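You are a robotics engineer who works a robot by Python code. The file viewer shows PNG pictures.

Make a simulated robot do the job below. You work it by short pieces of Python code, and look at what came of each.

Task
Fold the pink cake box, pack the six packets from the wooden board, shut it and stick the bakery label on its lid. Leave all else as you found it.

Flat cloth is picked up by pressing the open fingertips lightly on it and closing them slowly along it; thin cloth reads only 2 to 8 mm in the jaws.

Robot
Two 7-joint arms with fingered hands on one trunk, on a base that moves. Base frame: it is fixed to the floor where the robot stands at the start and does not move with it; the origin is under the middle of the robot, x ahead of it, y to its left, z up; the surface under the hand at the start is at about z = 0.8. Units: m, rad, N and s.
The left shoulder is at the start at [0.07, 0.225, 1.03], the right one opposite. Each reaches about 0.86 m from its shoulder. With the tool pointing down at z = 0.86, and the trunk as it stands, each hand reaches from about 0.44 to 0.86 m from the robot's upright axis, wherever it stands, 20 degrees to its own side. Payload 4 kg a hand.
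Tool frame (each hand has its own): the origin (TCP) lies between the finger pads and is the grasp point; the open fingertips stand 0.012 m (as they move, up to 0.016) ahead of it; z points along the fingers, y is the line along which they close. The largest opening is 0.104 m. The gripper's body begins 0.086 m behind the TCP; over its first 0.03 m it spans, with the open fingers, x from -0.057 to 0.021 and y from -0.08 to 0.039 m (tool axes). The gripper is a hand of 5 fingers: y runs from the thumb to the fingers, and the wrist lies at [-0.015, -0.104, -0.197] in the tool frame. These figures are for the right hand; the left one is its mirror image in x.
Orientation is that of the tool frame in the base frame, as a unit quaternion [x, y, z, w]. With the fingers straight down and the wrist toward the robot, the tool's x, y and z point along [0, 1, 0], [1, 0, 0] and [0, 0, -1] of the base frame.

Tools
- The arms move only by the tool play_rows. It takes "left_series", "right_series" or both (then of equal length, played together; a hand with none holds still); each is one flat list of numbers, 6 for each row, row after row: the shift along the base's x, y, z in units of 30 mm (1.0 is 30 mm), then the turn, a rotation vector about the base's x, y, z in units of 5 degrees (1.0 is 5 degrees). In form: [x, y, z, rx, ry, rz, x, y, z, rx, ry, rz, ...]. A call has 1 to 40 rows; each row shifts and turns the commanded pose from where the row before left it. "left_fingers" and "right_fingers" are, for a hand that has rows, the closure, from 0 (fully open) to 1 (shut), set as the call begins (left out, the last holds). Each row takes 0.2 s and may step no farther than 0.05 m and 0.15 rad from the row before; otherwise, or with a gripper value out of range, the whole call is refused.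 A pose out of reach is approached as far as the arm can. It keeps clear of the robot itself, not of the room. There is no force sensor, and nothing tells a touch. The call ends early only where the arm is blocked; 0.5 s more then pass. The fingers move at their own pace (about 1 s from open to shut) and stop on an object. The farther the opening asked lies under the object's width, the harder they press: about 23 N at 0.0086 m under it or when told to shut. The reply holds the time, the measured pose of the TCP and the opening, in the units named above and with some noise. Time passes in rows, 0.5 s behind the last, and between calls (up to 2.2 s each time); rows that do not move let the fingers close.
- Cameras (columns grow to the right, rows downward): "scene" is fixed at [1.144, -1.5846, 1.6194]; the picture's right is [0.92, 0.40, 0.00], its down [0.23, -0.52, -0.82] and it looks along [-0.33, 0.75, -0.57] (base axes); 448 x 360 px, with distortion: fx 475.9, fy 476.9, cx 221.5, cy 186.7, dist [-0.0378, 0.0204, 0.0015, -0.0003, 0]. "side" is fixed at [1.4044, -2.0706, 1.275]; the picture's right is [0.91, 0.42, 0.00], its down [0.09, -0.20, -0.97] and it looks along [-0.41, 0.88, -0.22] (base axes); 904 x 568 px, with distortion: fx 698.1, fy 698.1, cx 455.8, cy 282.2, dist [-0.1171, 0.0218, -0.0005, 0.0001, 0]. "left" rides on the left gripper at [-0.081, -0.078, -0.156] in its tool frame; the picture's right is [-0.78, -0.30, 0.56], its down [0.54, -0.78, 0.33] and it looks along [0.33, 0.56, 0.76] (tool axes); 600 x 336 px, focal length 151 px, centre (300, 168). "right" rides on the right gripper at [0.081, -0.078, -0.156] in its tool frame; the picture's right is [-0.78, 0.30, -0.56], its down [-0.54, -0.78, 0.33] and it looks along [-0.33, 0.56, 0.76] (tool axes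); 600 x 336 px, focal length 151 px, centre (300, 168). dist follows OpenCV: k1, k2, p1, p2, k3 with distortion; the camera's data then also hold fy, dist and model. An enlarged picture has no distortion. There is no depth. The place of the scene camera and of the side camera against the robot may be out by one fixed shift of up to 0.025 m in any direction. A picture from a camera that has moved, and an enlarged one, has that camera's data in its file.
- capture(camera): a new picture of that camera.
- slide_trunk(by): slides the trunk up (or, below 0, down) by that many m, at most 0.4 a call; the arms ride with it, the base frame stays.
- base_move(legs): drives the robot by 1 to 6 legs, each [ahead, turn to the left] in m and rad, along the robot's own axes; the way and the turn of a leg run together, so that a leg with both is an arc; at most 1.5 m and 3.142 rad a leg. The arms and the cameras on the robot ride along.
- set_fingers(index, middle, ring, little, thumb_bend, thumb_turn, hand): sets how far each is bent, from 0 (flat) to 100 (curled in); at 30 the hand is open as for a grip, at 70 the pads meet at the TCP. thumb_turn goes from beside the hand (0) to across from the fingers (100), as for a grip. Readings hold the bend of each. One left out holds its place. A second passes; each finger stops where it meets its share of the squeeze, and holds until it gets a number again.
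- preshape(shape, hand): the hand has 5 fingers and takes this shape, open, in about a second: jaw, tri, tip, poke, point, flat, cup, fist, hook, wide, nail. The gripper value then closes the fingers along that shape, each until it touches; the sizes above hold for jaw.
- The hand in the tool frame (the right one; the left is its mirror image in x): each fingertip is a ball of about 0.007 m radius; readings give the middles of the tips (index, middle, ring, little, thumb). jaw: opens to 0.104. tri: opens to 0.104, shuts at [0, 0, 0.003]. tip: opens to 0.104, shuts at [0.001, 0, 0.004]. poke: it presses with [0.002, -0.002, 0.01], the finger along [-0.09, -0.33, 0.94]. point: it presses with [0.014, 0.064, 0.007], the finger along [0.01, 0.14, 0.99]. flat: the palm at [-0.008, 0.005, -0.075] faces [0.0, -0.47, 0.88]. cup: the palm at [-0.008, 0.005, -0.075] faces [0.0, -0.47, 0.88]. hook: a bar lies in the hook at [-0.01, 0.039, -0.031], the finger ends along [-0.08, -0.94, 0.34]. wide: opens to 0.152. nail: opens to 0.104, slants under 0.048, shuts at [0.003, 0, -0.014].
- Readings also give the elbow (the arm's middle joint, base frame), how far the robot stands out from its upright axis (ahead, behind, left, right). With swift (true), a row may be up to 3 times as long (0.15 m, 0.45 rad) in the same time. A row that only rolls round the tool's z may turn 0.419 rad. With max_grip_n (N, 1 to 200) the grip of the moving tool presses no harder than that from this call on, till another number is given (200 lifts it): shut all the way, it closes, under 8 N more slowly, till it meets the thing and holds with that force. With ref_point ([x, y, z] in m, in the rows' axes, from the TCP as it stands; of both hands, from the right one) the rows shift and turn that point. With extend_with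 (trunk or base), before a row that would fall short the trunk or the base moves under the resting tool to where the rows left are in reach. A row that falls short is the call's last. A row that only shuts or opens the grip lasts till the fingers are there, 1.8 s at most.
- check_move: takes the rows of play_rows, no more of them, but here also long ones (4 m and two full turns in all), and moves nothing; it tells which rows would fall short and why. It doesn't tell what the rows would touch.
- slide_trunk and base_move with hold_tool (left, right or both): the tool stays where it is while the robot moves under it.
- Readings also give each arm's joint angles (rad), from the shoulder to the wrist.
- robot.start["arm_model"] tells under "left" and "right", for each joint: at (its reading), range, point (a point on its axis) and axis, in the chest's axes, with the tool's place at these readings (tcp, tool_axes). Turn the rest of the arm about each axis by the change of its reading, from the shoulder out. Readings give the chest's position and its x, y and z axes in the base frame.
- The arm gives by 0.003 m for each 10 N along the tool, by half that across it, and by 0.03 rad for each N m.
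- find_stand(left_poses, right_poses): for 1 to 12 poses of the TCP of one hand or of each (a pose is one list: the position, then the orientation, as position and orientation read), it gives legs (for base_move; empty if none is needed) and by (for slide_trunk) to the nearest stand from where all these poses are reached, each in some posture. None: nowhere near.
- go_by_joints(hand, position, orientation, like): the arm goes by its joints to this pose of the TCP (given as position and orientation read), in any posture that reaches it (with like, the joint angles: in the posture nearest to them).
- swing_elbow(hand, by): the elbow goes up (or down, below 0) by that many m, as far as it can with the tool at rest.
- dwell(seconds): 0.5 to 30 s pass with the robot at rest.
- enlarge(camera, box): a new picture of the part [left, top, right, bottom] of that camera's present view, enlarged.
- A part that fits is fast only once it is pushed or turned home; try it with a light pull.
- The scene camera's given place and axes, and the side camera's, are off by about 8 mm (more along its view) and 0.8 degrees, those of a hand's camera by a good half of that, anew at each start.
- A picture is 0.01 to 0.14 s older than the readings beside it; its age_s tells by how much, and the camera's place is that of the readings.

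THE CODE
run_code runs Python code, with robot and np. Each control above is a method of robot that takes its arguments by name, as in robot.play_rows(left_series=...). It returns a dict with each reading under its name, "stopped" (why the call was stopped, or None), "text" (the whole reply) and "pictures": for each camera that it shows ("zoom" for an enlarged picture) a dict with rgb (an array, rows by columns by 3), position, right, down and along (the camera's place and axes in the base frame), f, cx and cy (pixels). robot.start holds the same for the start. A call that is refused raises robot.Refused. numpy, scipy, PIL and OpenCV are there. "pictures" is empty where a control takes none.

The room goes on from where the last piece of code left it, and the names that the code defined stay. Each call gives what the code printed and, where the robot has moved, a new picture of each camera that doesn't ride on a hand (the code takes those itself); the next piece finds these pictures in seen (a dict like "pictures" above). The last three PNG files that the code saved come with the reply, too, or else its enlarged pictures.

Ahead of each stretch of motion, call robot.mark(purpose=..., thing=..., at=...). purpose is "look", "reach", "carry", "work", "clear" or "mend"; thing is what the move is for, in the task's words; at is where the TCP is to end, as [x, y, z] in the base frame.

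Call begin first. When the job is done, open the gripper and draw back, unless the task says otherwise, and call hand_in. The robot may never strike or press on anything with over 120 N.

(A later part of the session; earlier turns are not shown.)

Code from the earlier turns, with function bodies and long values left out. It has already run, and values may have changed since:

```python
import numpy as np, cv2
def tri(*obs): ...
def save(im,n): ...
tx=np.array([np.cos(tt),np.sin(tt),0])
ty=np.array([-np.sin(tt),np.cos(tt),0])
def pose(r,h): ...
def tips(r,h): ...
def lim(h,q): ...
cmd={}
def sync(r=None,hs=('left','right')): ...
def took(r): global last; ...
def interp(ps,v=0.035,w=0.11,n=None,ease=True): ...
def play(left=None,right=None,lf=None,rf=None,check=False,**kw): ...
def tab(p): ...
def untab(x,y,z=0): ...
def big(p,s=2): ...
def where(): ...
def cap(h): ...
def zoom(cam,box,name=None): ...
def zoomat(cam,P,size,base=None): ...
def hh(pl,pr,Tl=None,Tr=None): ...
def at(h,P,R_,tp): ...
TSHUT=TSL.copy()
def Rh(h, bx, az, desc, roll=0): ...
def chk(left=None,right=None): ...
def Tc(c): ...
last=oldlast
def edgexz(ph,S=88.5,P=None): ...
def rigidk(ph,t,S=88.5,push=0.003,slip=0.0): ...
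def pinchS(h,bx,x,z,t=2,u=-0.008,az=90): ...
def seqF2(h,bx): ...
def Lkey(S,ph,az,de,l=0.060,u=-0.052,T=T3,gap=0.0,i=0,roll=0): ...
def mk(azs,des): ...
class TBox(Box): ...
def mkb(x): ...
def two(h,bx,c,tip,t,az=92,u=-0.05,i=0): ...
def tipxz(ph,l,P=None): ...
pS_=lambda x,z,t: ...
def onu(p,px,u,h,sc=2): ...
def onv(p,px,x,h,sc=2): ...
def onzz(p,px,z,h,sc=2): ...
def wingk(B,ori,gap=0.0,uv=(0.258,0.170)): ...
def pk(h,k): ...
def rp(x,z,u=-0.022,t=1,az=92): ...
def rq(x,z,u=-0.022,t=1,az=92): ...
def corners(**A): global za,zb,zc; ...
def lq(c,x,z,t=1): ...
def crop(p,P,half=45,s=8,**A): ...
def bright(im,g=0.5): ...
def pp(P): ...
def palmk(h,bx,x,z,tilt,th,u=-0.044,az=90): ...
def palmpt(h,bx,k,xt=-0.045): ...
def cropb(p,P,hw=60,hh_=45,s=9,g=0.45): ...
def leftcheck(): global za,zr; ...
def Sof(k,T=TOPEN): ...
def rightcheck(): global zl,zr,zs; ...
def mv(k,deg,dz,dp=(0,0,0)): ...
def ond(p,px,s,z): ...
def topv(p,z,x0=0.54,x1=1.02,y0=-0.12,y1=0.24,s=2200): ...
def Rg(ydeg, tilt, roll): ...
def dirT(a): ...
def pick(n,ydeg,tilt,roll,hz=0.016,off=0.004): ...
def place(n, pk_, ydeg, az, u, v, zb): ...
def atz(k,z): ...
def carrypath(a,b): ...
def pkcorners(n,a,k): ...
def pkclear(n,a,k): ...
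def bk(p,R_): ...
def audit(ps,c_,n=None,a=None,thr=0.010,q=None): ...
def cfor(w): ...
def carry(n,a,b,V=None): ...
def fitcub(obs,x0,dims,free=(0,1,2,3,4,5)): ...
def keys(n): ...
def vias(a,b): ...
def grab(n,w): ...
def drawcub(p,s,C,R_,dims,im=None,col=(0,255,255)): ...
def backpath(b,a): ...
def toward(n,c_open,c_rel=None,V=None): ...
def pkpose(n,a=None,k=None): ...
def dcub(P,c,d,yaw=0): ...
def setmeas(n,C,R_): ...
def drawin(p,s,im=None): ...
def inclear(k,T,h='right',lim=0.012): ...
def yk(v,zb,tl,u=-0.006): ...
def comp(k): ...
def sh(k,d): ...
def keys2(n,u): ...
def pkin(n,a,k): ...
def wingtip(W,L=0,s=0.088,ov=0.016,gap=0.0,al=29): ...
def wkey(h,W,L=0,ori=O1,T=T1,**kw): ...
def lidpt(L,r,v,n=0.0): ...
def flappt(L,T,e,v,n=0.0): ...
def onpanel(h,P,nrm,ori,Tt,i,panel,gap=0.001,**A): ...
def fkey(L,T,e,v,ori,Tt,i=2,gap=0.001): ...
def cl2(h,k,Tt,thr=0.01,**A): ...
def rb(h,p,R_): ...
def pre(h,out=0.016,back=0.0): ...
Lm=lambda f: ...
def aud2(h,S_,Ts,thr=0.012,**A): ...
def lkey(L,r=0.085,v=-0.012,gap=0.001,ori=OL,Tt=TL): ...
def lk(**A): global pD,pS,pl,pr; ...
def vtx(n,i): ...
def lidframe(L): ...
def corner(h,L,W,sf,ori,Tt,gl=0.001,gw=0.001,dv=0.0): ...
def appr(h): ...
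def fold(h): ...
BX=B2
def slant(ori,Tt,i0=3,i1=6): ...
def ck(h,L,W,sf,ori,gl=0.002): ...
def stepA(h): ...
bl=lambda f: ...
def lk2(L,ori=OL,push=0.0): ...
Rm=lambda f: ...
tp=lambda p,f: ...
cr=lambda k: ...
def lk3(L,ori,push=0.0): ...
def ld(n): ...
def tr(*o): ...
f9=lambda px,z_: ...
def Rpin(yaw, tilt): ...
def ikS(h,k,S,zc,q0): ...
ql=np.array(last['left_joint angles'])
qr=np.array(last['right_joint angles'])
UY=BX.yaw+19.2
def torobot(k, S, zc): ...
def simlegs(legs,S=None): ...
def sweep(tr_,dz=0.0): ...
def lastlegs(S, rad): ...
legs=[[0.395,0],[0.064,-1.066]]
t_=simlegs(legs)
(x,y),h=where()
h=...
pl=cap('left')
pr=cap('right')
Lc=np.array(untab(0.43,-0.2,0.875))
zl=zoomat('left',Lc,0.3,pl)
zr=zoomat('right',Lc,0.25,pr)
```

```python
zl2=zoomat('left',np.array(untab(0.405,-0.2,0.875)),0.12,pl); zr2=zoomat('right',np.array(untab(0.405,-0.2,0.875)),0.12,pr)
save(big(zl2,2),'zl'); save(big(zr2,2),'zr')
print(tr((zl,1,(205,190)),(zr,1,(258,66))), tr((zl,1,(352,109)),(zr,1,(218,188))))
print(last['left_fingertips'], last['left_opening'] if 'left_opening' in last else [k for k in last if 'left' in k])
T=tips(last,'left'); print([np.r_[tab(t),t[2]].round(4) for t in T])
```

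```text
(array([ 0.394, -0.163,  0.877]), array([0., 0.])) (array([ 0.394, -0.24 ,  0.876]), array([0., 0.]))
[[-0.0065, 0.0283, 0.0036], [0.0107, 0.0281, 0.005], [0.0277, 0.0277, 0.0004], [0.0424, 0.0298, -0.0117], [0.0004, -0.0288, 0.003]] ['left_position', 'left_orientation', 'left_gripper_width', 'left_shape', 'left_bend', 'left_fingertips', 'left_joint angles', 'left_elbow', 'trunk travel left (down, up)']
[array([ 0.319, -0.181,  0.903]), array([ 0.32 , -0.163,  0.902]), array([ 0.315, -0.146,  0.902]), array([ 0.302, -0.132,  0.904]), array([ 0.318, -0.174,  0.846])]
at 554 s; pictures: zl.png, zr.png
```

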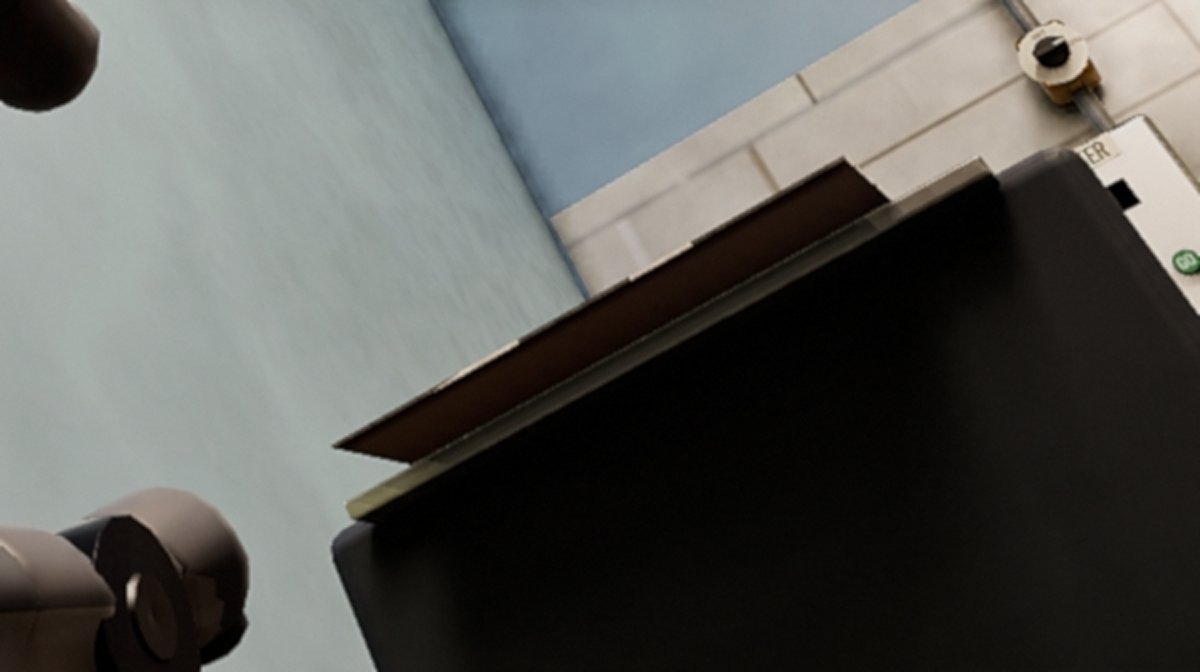

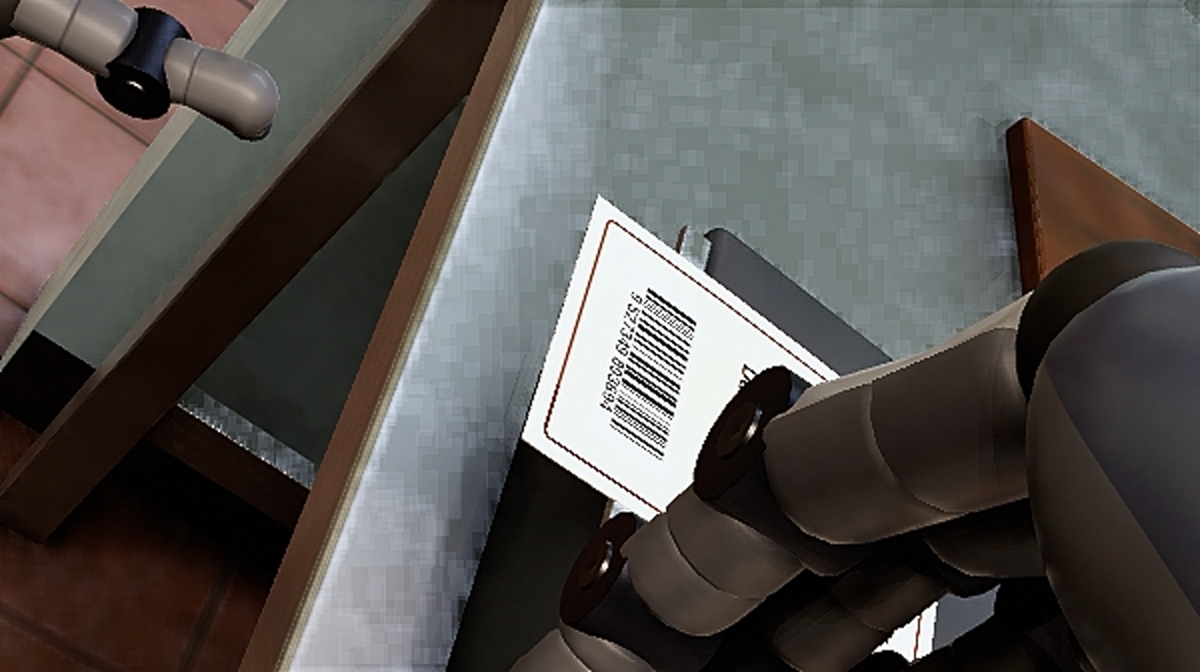

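```python
np.set_printoptions(precision=4,suppress=True)
def tr4(*o):
    P,res=tri(*[(p,(np.array(px,float)-(s-1)/2)/s) for p,s,px in o]); return np.r_[(P[:2]-np.array(untab(0,0,0))[:2])@np.c_[tx[:2],ty[:2]],P[2]].round(4),np.round(res,4)
print('corner+',tr4((zl2,2,(333,446)),(zr2,2,(598,195))))
print('corner-',tr4((zl2,2,(843,157)),(zr2,2,(523,438))))
print('plate+',tr4((zl2,2,(346,503)),(zr2,2,(684,226))))
print('body+',tr4((zl2,2,(335,540)),(zr2,2,(712,232))))
print(TSHUT, Tc(0.6), Tc(0.8))
```

```text
corner+ (array([ 0.3935, -0.1632,  0.876 ]), array([0.0007, 0.0007]))
corner- (array([ 0.3944, -0.2395,  0.8762]), array([0.0006, 0.0006]))
plate+ (array([ 0.4172, -0.1516,  0.8754]), array([0.0011, 0.0011]))
body+ (array([ 0.4258, -0.1441,  0.8737]), array([0.0015, 0.0015]))
[[ 0.0075  0.0029  0.0045]
 [-0.0122  0.0023  0.0025]
 [-0.0271  0.0037  0.0005]
 [-0.0422  0.004  -0.012 ]
 [-0.0007  0.0007  0.0004]] [[ 0.006   0.0278  0.0064]
 [-0.011   0.0278  0.0074]
 [-0.028   0.0288  0.0034]
 [-0.043   0.0258 -0.0114]
 [ 0.     -0.0283  0.0054]] [[ 0.006   0.0174  0.0052]
 [-0.011   0.0174  0.0062]
 [-0.028   0.0184  0.0022]
 [-0.043   0.0154 -0.0112]
 [ 0.     -0.0179  0.0042]]
at 554 s; pictures: none, as the robot has not moved
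```

```python
kP=(np.array(untab(0.4035,-0.2025,0.876)),Rpin(0.5,0))
k1=(np.array(untab(0.37,-0.199,0.876)),Rpin(0.8,0))
rows=interp([cmd['left'],k1,kP],v=0.025)
print(len(rows),chk(left=rows))
robot.mark(purpose="reach",thing="bakery label",at=[float(x) for x in kP[0]])
play(left=rows,lf=0.75)
T=tips(last,'left'); print([np.r_[tab(t),t[2]].round(4) for t in T])
pl=cap('left'); pr=cap('right')
zl2=zoomat('left',np.array(untab(0.405,-0.2,0.875)),0.14,pl); zr2=zoomat('right',np.array(untab(0.405,-0.2,0.875)),0.16,pr)
save(big(zl2,2),'zl'); save(big(zr2,2),'zr')
```

```text
5 every row is in reach
left pos [ 0.3128 -0.3233  0.8758] err mm [-1.7  0.6 -0.2] rot [ 0.1 -0.2  0.1] w 0.0267 q [ 0.41  0.28 -1.    1.41 -2.28 -0.85  2.67] elb [-0.1135 -0.0605  0.8302]
[array([ 0.4061, -0.2079,  0.8955]), array([ 0.406 , -0.192 ,  0.8956]), array([ 0.4015, -0.1743,  0.8968]), array([ 0.3894, -0.1603,  0.8989]), array([ 0.4035, -0.2024,  0.8549])]
at 556 s; pictures: scene, side, zl.png, zr.png
```

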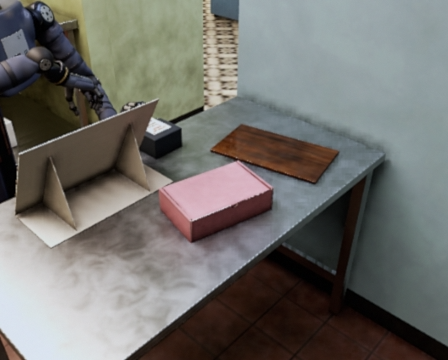

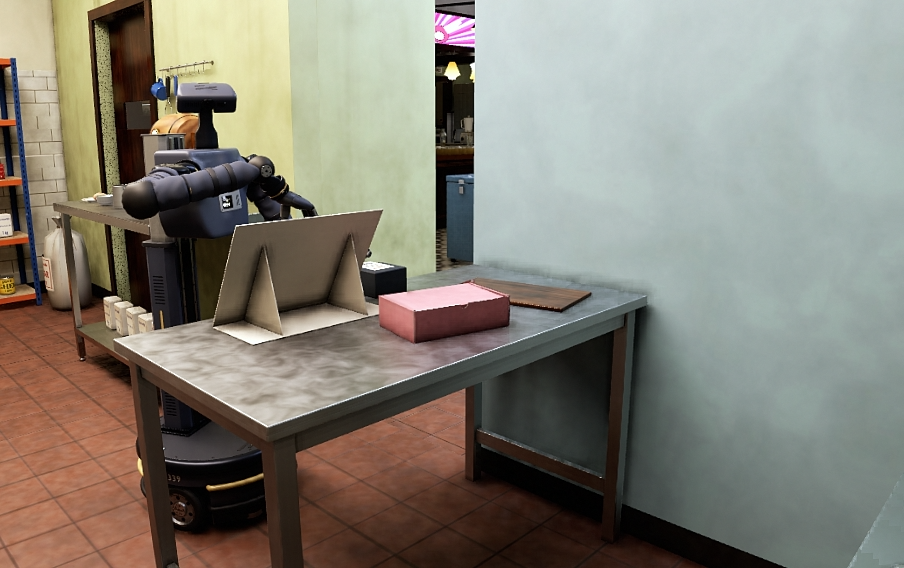

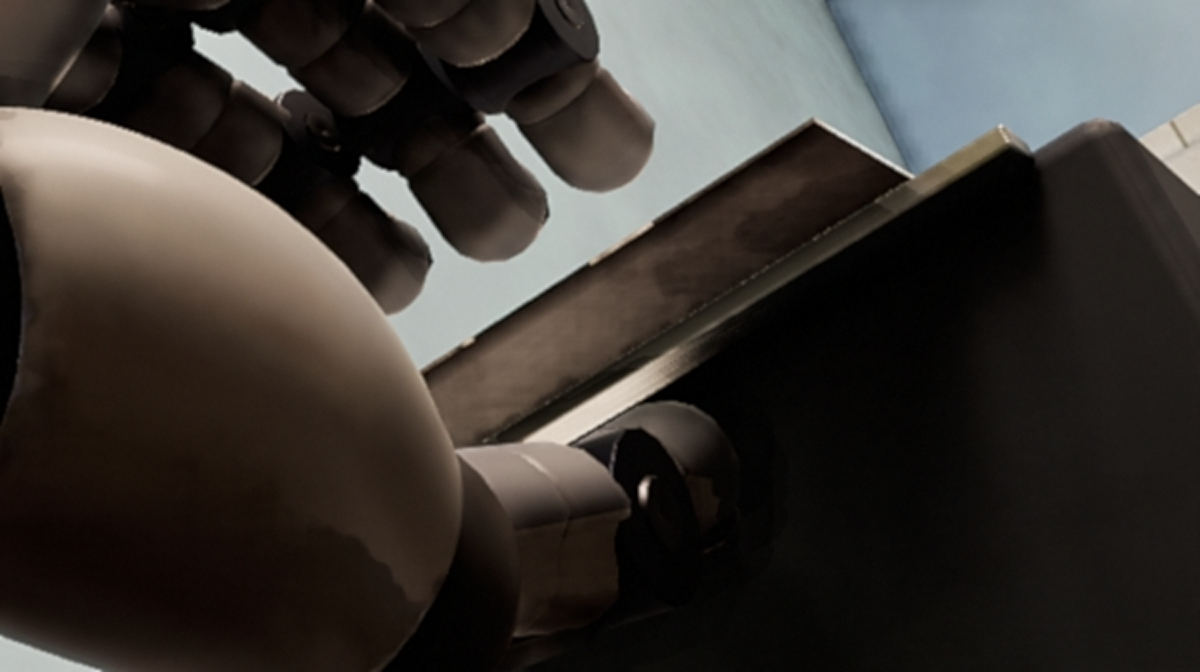

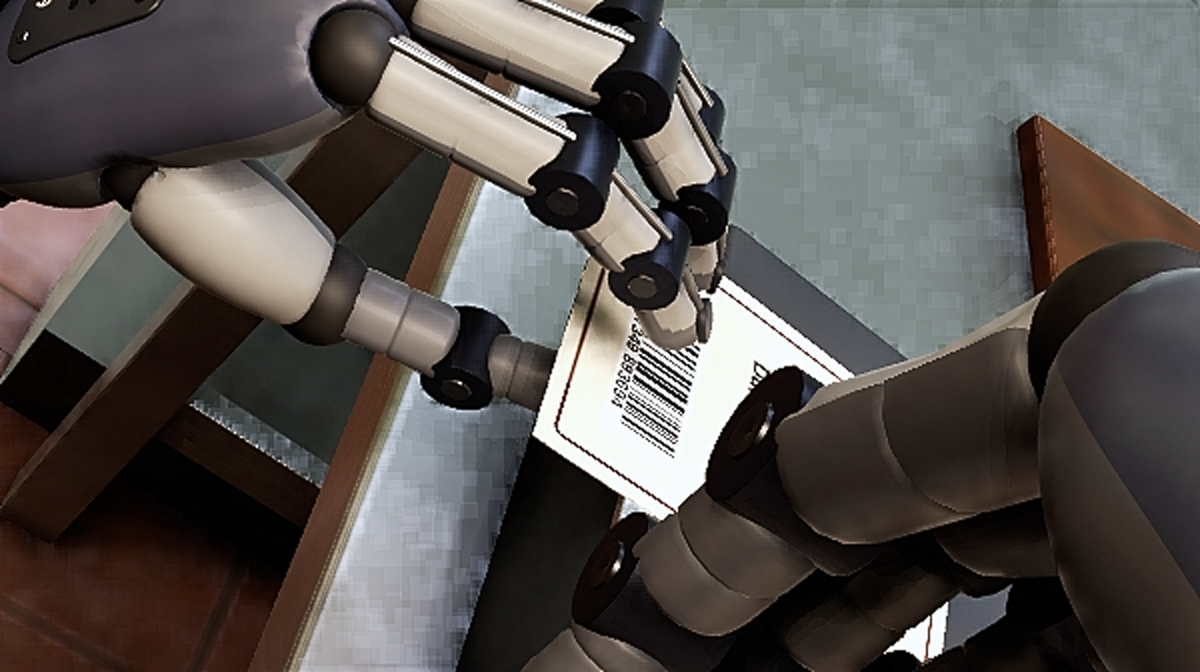

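```python
kP2=(np.array(untab(0.4058,-0.2025,0.8762)),Rpin(0.5,0))
play(left=[kP2,kP2,kP2,kP2],lf=1.0,max_grip_n=12)
print(last['left_fingertips'],last['left_bend'])
T=tips(last,'left'); print([np.r_[tab(t),t[2]].round(4) for t in T])
pl=cap('left'); pr=cap('right')
zl2=zoomat('left',np.array(untab(0.405,-0.2,0.875)),0.14,pl); zr2=zoomat('right',np.array(untab(0.405,-0.2,0.875)),0.16,pr)
save(big(zl2,2),'zl'); save(big(zr2,2),'zr')
```

```text
left pos [ 0.3154 -0.3232  0.8748] err mm [-1.2  1.5 -1.4] rot [ 0.1 -0.1 -0.1] w 0.0001 q [ 0.42  0.28 -1.    1.4  -2.28 -0.85  2.68] elb [-0.1102 -0.0663  0.8301]
[[-0.0062, 0.0068, 0.004], [0.011, 0.0064, 0.0039], [0.0278, 0.0042, 0.0012], [0.0433, 0.0071, -0.012], [0.0002, -0.0076, 0.0044]] [70.0, 70.0, 70.0, 71.0, 70.0, 100.0]
[array([ 0.4082, -0.2077,  0.8816]), array([ 0.408 , -0.1905,  0.8812]), array([ 0.4051, -0.1737,  0.8791]), array([ 0.3918, -0.1583,  0.882 ]), array([ 0.4086, -0.2012,  0.8672])]
at 557 s; pictures: scene, side, zl.png, zr.png
```

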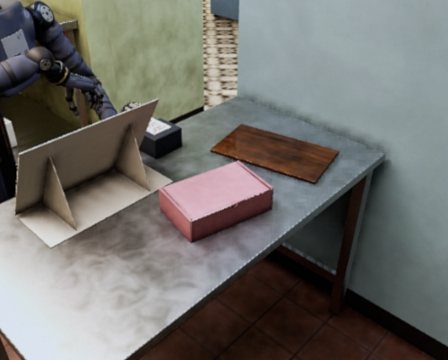

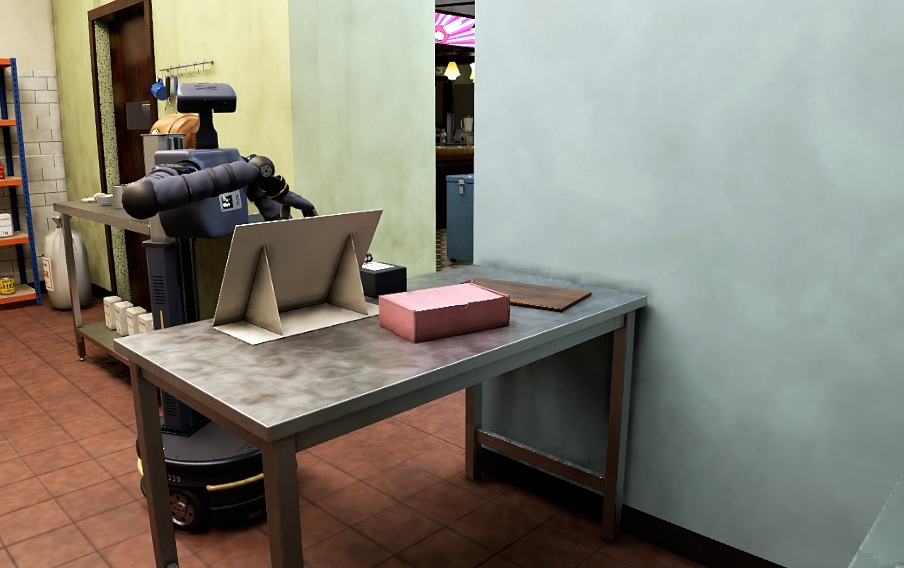

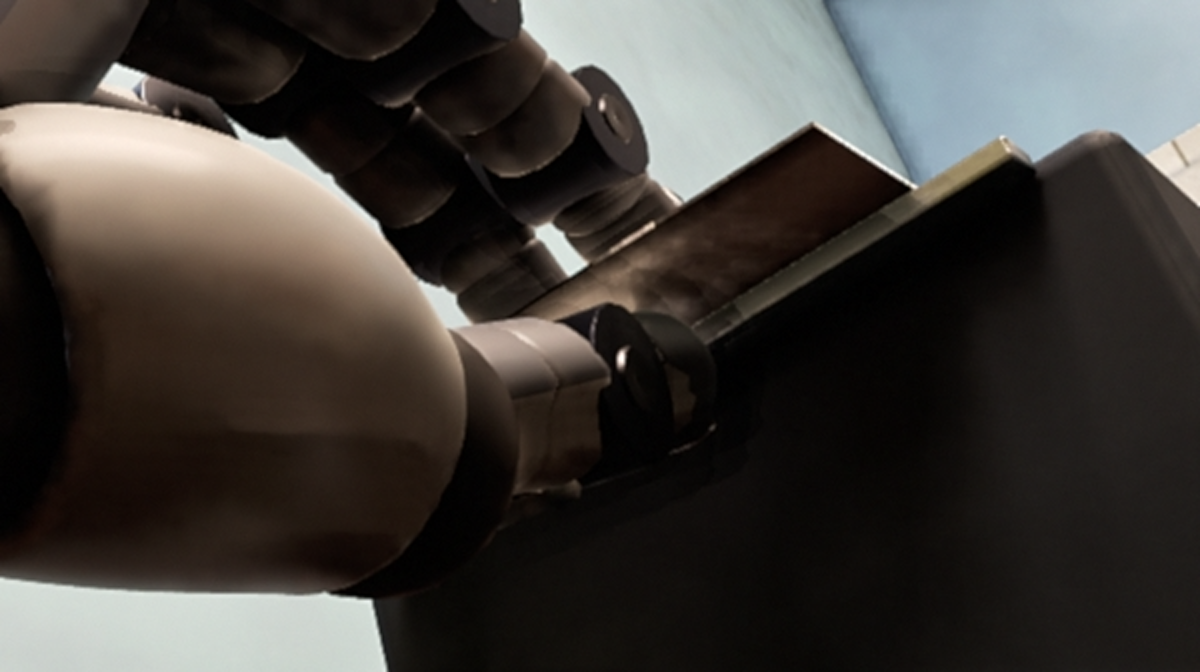

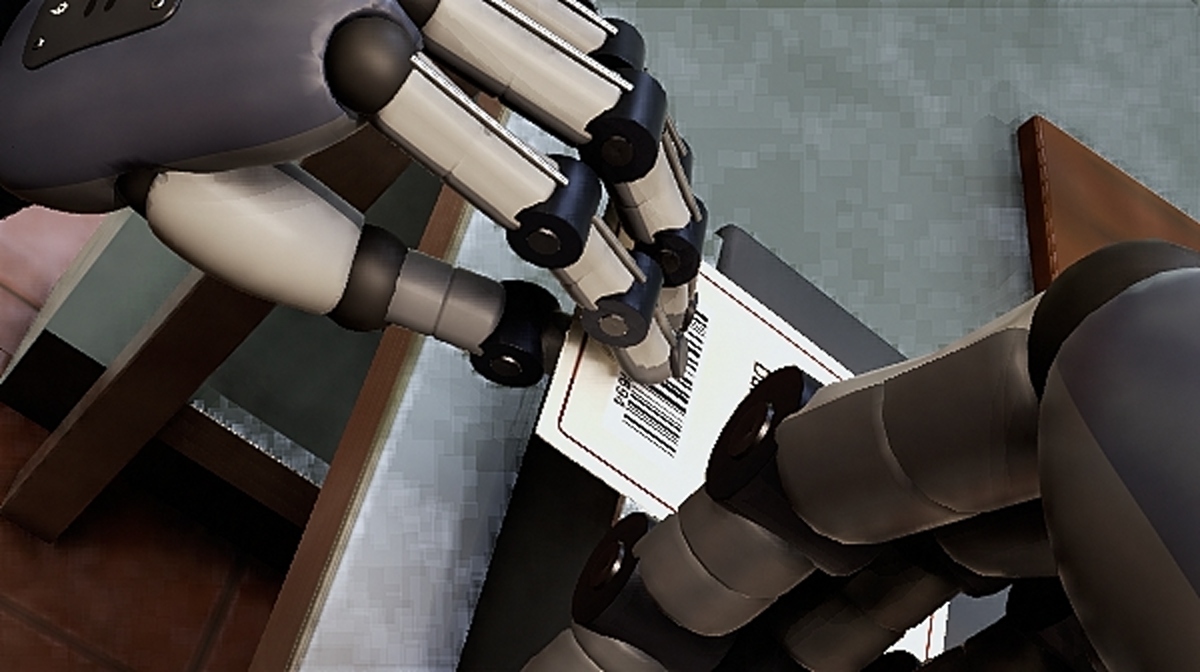

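```python
kq=(np.array(untab(0.397,-0.2025,0.890)),Rpin(0.5,6))
rows=interp([cmd['left'],kq],v=0.005,w=0.05)
print(len(rows),chk(left=rows))
robot.mark(purpose="work",thing="bakery label",at=[float(x) for x in kq[0]])
play(left=rows)
print(last['left_fingertips'],last['left_bend'])
pl=cap('left'); pr=cap('right')
zl2=zoomat('left',np.array(untab(0.425,-0.2,0.88)),0.2,pl); zr2=zoomat('right',np.array(untab(0.405,-0.2,0.875)),0.16,pr)
save(big(zl2,2),'zl'); save(big(zr2,2),'zr')
zs=zoomat('scene',np.array(untab(0.46,-0.2,0.875)),0.25); save(big(zs,2),'zs')
```

```text
5 every row is in reach
left pos [ 0.3083 -0.3222  0.8902] err mm [-0.  -0.4  0.2] rot [-0.2 -0.3 -0. ] w 0.0001 q [ 0.35  0.3  -0.91  1.58 -2.18 -0.64  2.55] elb [-0.1323 -0.0566  0.8252]
[[-0.007, 0.0069, 0.0039], [0.011, 0.0064, 0.0039], [0.0279, 0.0015, -0.001], [0.0437, 0.0035, -0.0122], [-0.0014, -0.0037, 0.003]] [70.0, 70.0, 71.0, 71.0, 70.0, 100.0]
at 559 s; pictures: scene, side, zl.png, zr.png, zs.png
```

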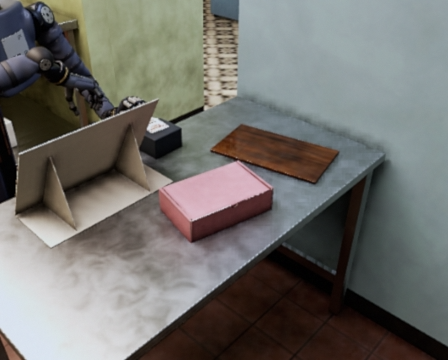

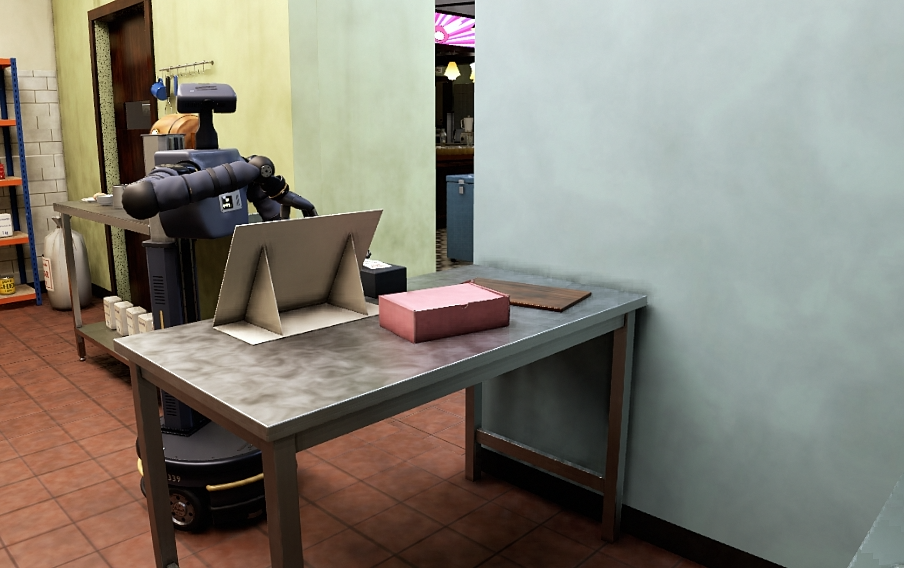

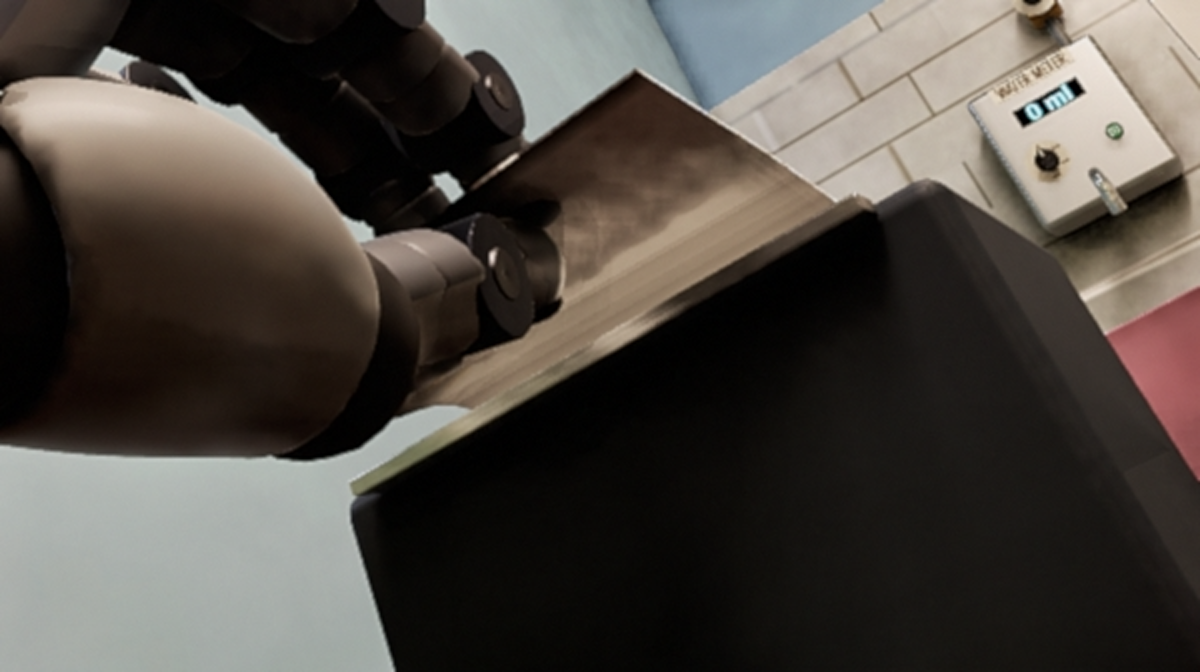

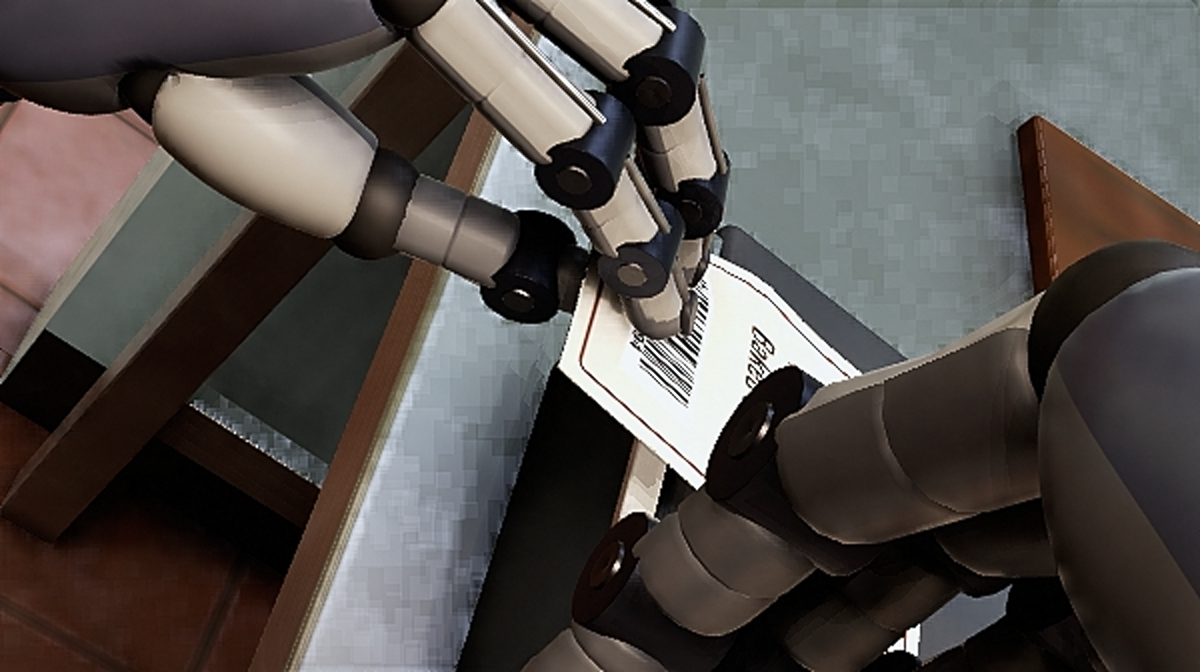

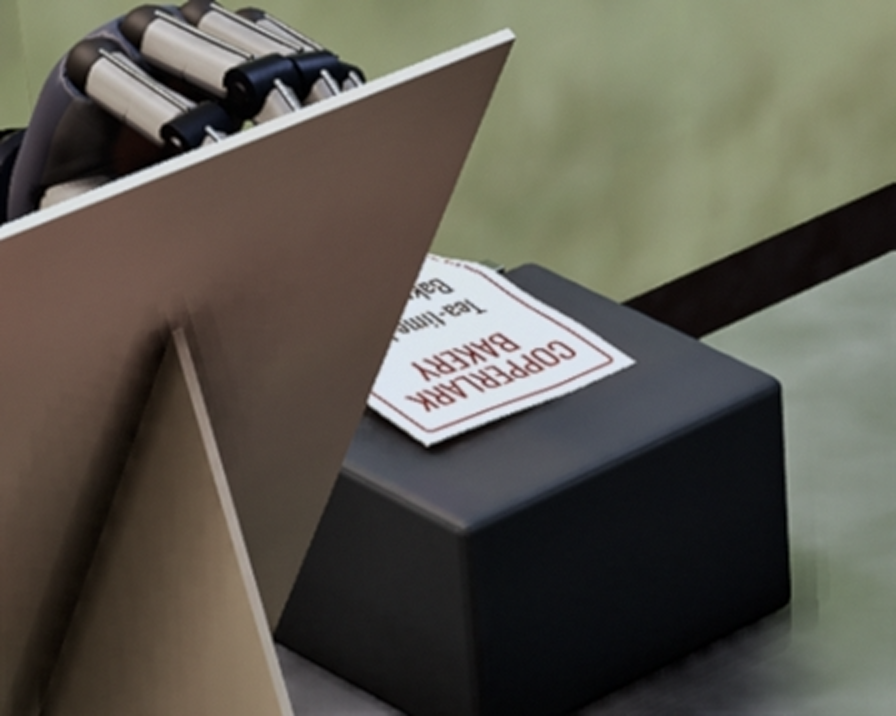

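```python
for px in[(428,445),(635,360)]: print(tab(ond(zs,px,2,0.877)))
kq=(np.array(untab(0.375,-0.2025,0.945)),Rpin(0.5,6))
rows=interp([cmd['left'],kq],v=0.012,w=0.05)
print(len(rows),chk(left=rows))
robot.mark(purpose="work",thing="bakery label",at=[float(x) for x in kq[0]])
play(left=rows,max_grip_n=8)
print(last['left_fingertips'],last['left_bend'])
pl=cap('left'); pr=cap('right')
zl2=zoomat('left',np.array(untab(0.415,-0.2,0.93)),0.25,pl); zr2=zoomat('right',np.array(untab(0.405,-0.2,0.93)),0.25,pr)
save(big(zl2,2),'zl'); save(big(zr2,2),'zr')
zs=zoomat('scene',np.array(untab(0.44,-0.2,0.91)),0.3); save(big(zs,2),'zs')
```

```text
[ 0.4975 -0.24  ]
[ 0.501 -0.167]
6 every row is in reach
left pos [ 0.286  -0.3142  0.9443] err mm [-1.5  0.4 -0.7] rot [-0.1 -0.2 -0.1] w 0.0001 q [ 0.26  0.31 -0.77  1.82 -2.09 -0.44  2.38] elb [-0.1609 -0.057   0.8151]
[[-0.0059, 0.0075, 0.003], [0.0094, 0.0062, 0.004], [0.028, 0.0039, -0.0009], [0.0437, 0.0035, -0.0122], [-0.0014, -0.005, 0.0029]] [70.0, 70.0, 71.0, 71.0, 70.0, 100.0]
at 560 s; pictures: scene, side, zl.png, zr.png, zs.png
```

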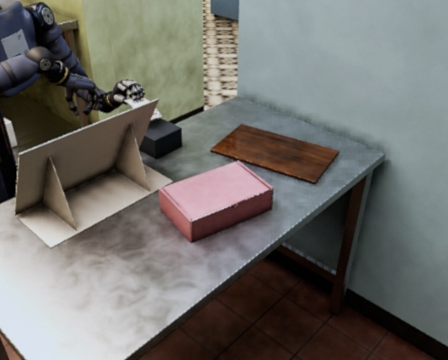

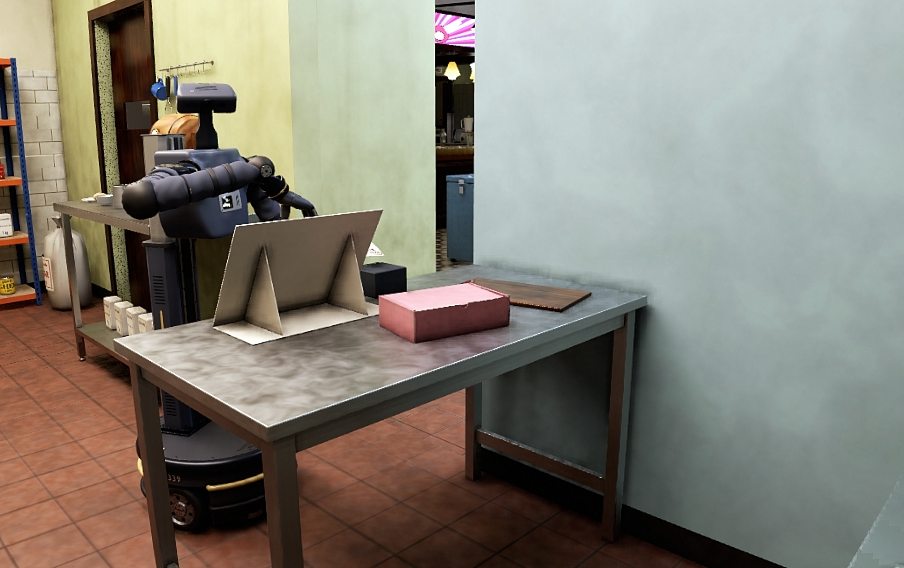

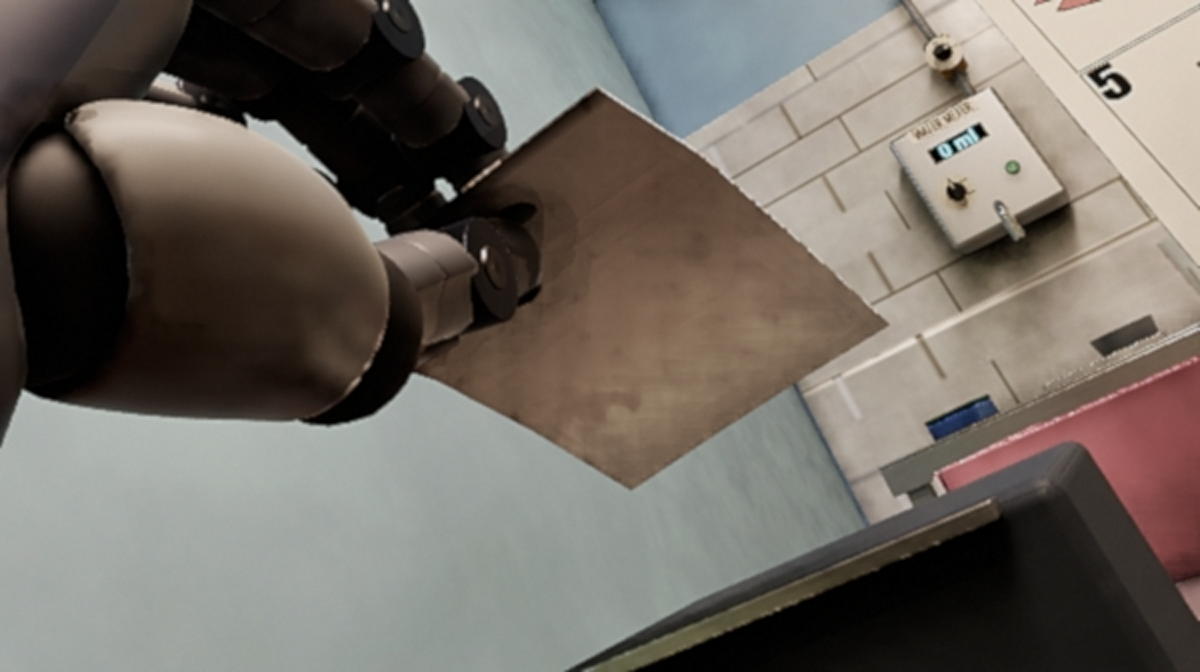

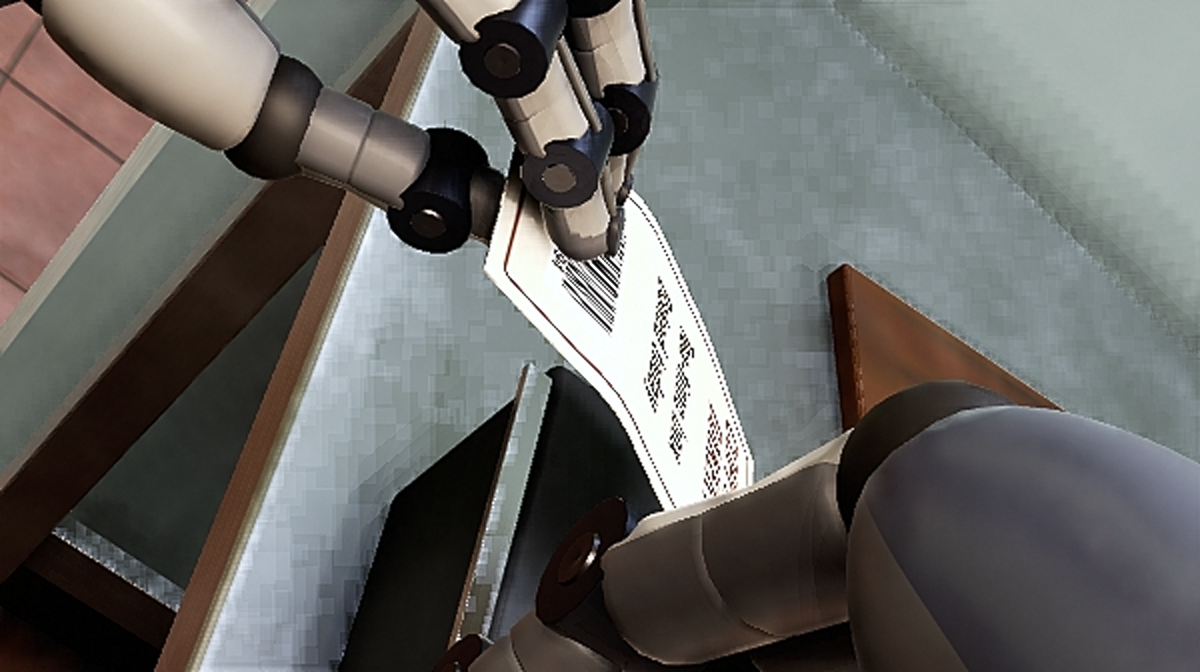

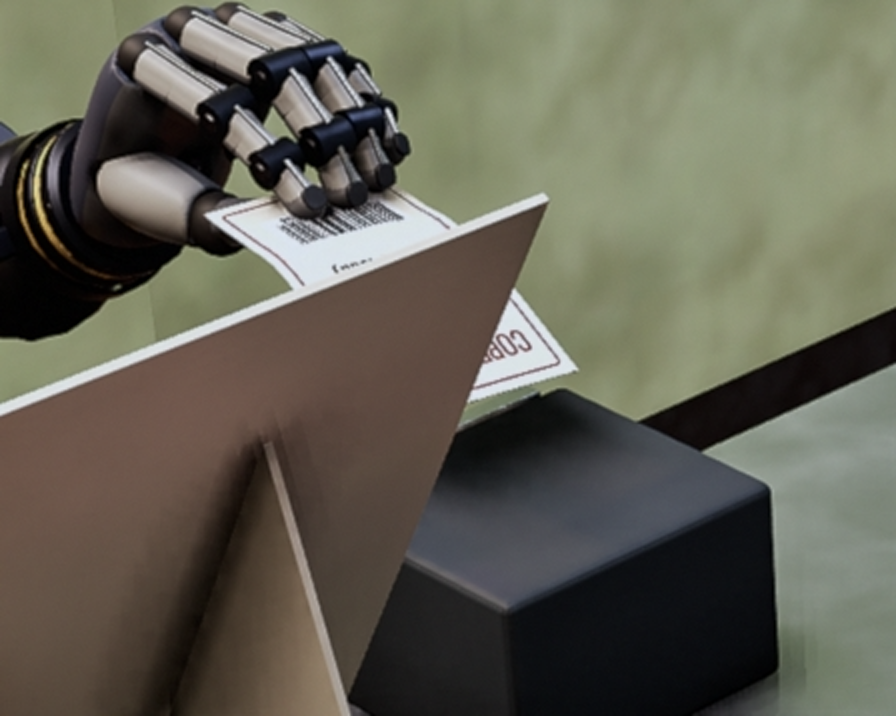

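```python
pT,RT=pose(last,'left')
def trw(*o):
    P,res=tri(*[(p,(np.array(px,float)-(s-1)/2)/s) for p,s,px in o]); return P,np.round(res,4)
def show(n,P,res): print(n,'tab',np.r_[tab(P),P[2]].round(4),'tool',((P-pT)@RT).round(4),res)
A_=trw((zl2,2,(598,88)),(zr2,2,(485,271))); show('near-',*A_)
show('near- s',*trw((zl2,2,(598,88)),(zs,2,(204,214))))
show('bend-',*trw((zl2,2,(705,155)),(zr2,2,(612,405))))
show('far+ s',*trw((zl2,2,(632,489)),(zs,2,(578,371))))
show('far+ r',*trw((zl2,2,(632,489)),(zr2,2,(753,462))))
zd=zoomat('side',np.array(untab(0.44,-0.2,0.91)),0.3); save(big(zd,1),'zs')
zl3=zoom('left',[270,190,400,263]); save(big(zl3,2),'zl')
print(robot.capture(camera='left')['pictures']['left']['rgb'].shape)
```

```text
near- tab [ 0.3643 -0.2394  0.9542] tool [-0.0367  0.0088 -0.0103] [0.0001 0.0001]
near- s tab [ 0.3635 -0.2398  0.9524] tool [-0.0371  0.007  -0.011 ] [0.0013 0.0013]
bend- tab [ 0.4002 -0.2405  0.9479] tool [-0.038   0.0062  0.0261] [0.001 0.001]
far+ s tab [ 0.4688 -0.1682  0.9046] tool [ 0.0338 -0.0298  0.0992] [0.0012 0.0012]
far+ r tab [ 0.4707 -0.1664  0.9061] tool [ 0.0356 -0.0281  0.1009] [0.0003 0.0003]
(336, 600, 3)
at 560 s; pictures: zs.png, zl.png
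```

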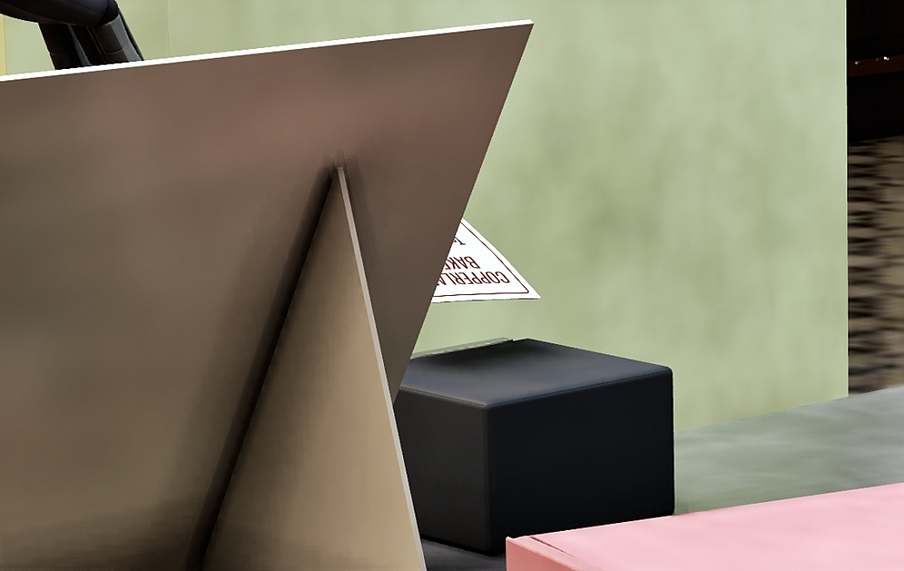

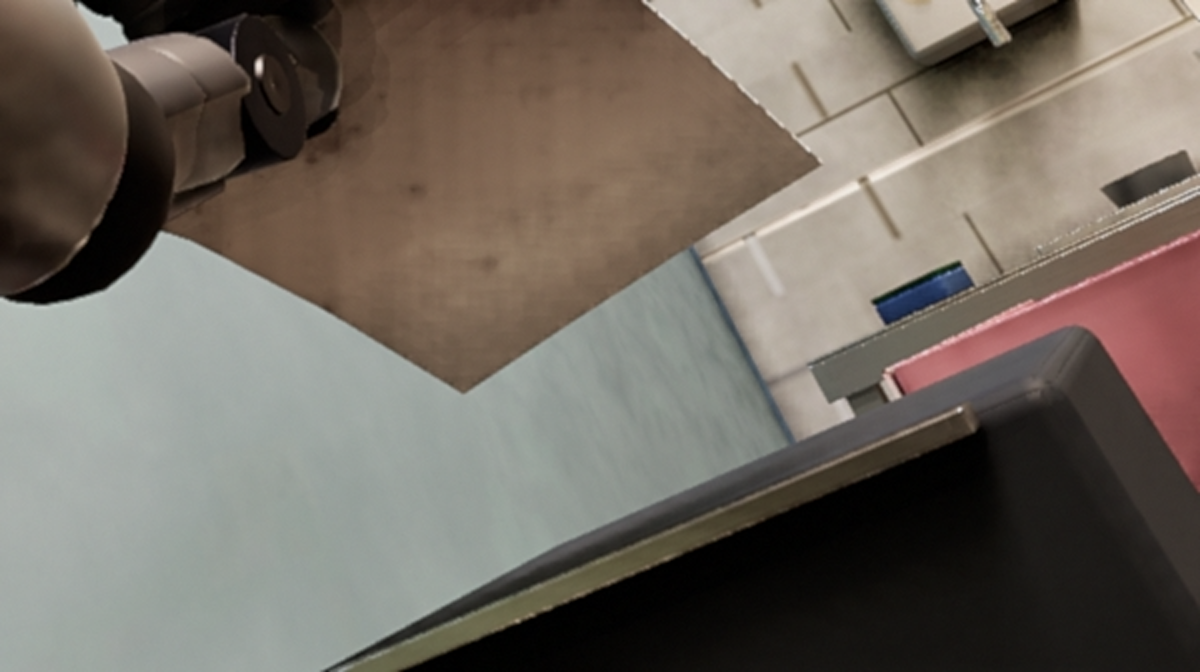

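```python
LZ=0.0745
kLay=(BX.W([-0.043,-0.02,0.1075]),Rpin(UY,18))
kOut=(BX.W([-0.12,-0.02,0.125]),Rpin(UY,18))
def kpr(u,v,z=0.081,ori=(100,58,0)):   # middle fingertip of the right hand at box (u,v,z)
    return at('right',BX.W([u,v,z]),Rh('right',BX,*ori),TSHUT[1])
print((np.array([kpr(0,0)[0]+kpr(0,0)[1]@t for t in TSHUT])-BX.W([0,0,0]))@BX.R)
print('hh',hh(kLay,kpr(0.035,-0.02),Tc(0.95),TSHUT), hh(kOut,kpr(-0.035,-0.05),Tc(0.85),TSHUT),hh(kOut,kpr(-0.035,0.012),Tc(0.85),TSHUT))
ql=np.array(last['left_joint angles']); qr=np.array(last['right_joint angles'])
for S in [(1.45,-0.33,185),(1.45,-0.33,195),(1.45,-0.40,185),(1.47,-0.30,200),(1.45,-0.28,195),(1.42,-0.33,190)]:
  for zc in (1.12,1.2):
    print(S,zc)
    for h,k,q0 in(('left',kLay,ql),('left',kOut,ql),('right',kpr(0.035,-0.02),qr),('right',kpr(-0.035,0.012),qr)):
        q,e,W3,el,rel=ikS(h,k,S,zc,q0); print('   ',h,q.round(2),round(e,3),round(lim(h,q),2),W3,rel)
```

```text
Traceback (most recent call last):
  File "code323", line 6, in <module>
    print((np.array([kpr(0,0)[0]+kpr(0,0)[1]@t for t in TSHUT])-BX.W([0,0,0]))@BX.R)
                     ~~~^^^^^
  File "code323", line 5, in kpr
    return at('right',BX.W([u,v,z]),Rh('right',BX,*ori),TSHUT[1])
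                                    ~~^^^^^^^^^^^^^^^^^
  File "code77", line 7, in Rh
    y=Rv([0,0,1],az+180)@[1,0,0]; R_=RT(y,[0,0,-1])@Rv([1,0,0],-(62.2-desc))@Rv(HA,-roll)
                                     ~~^^^^^^^^^^^^
TypeError: 'numpy.ndarray' object is not callable
at 560 s; pictures: none, as the robot has not moved
```

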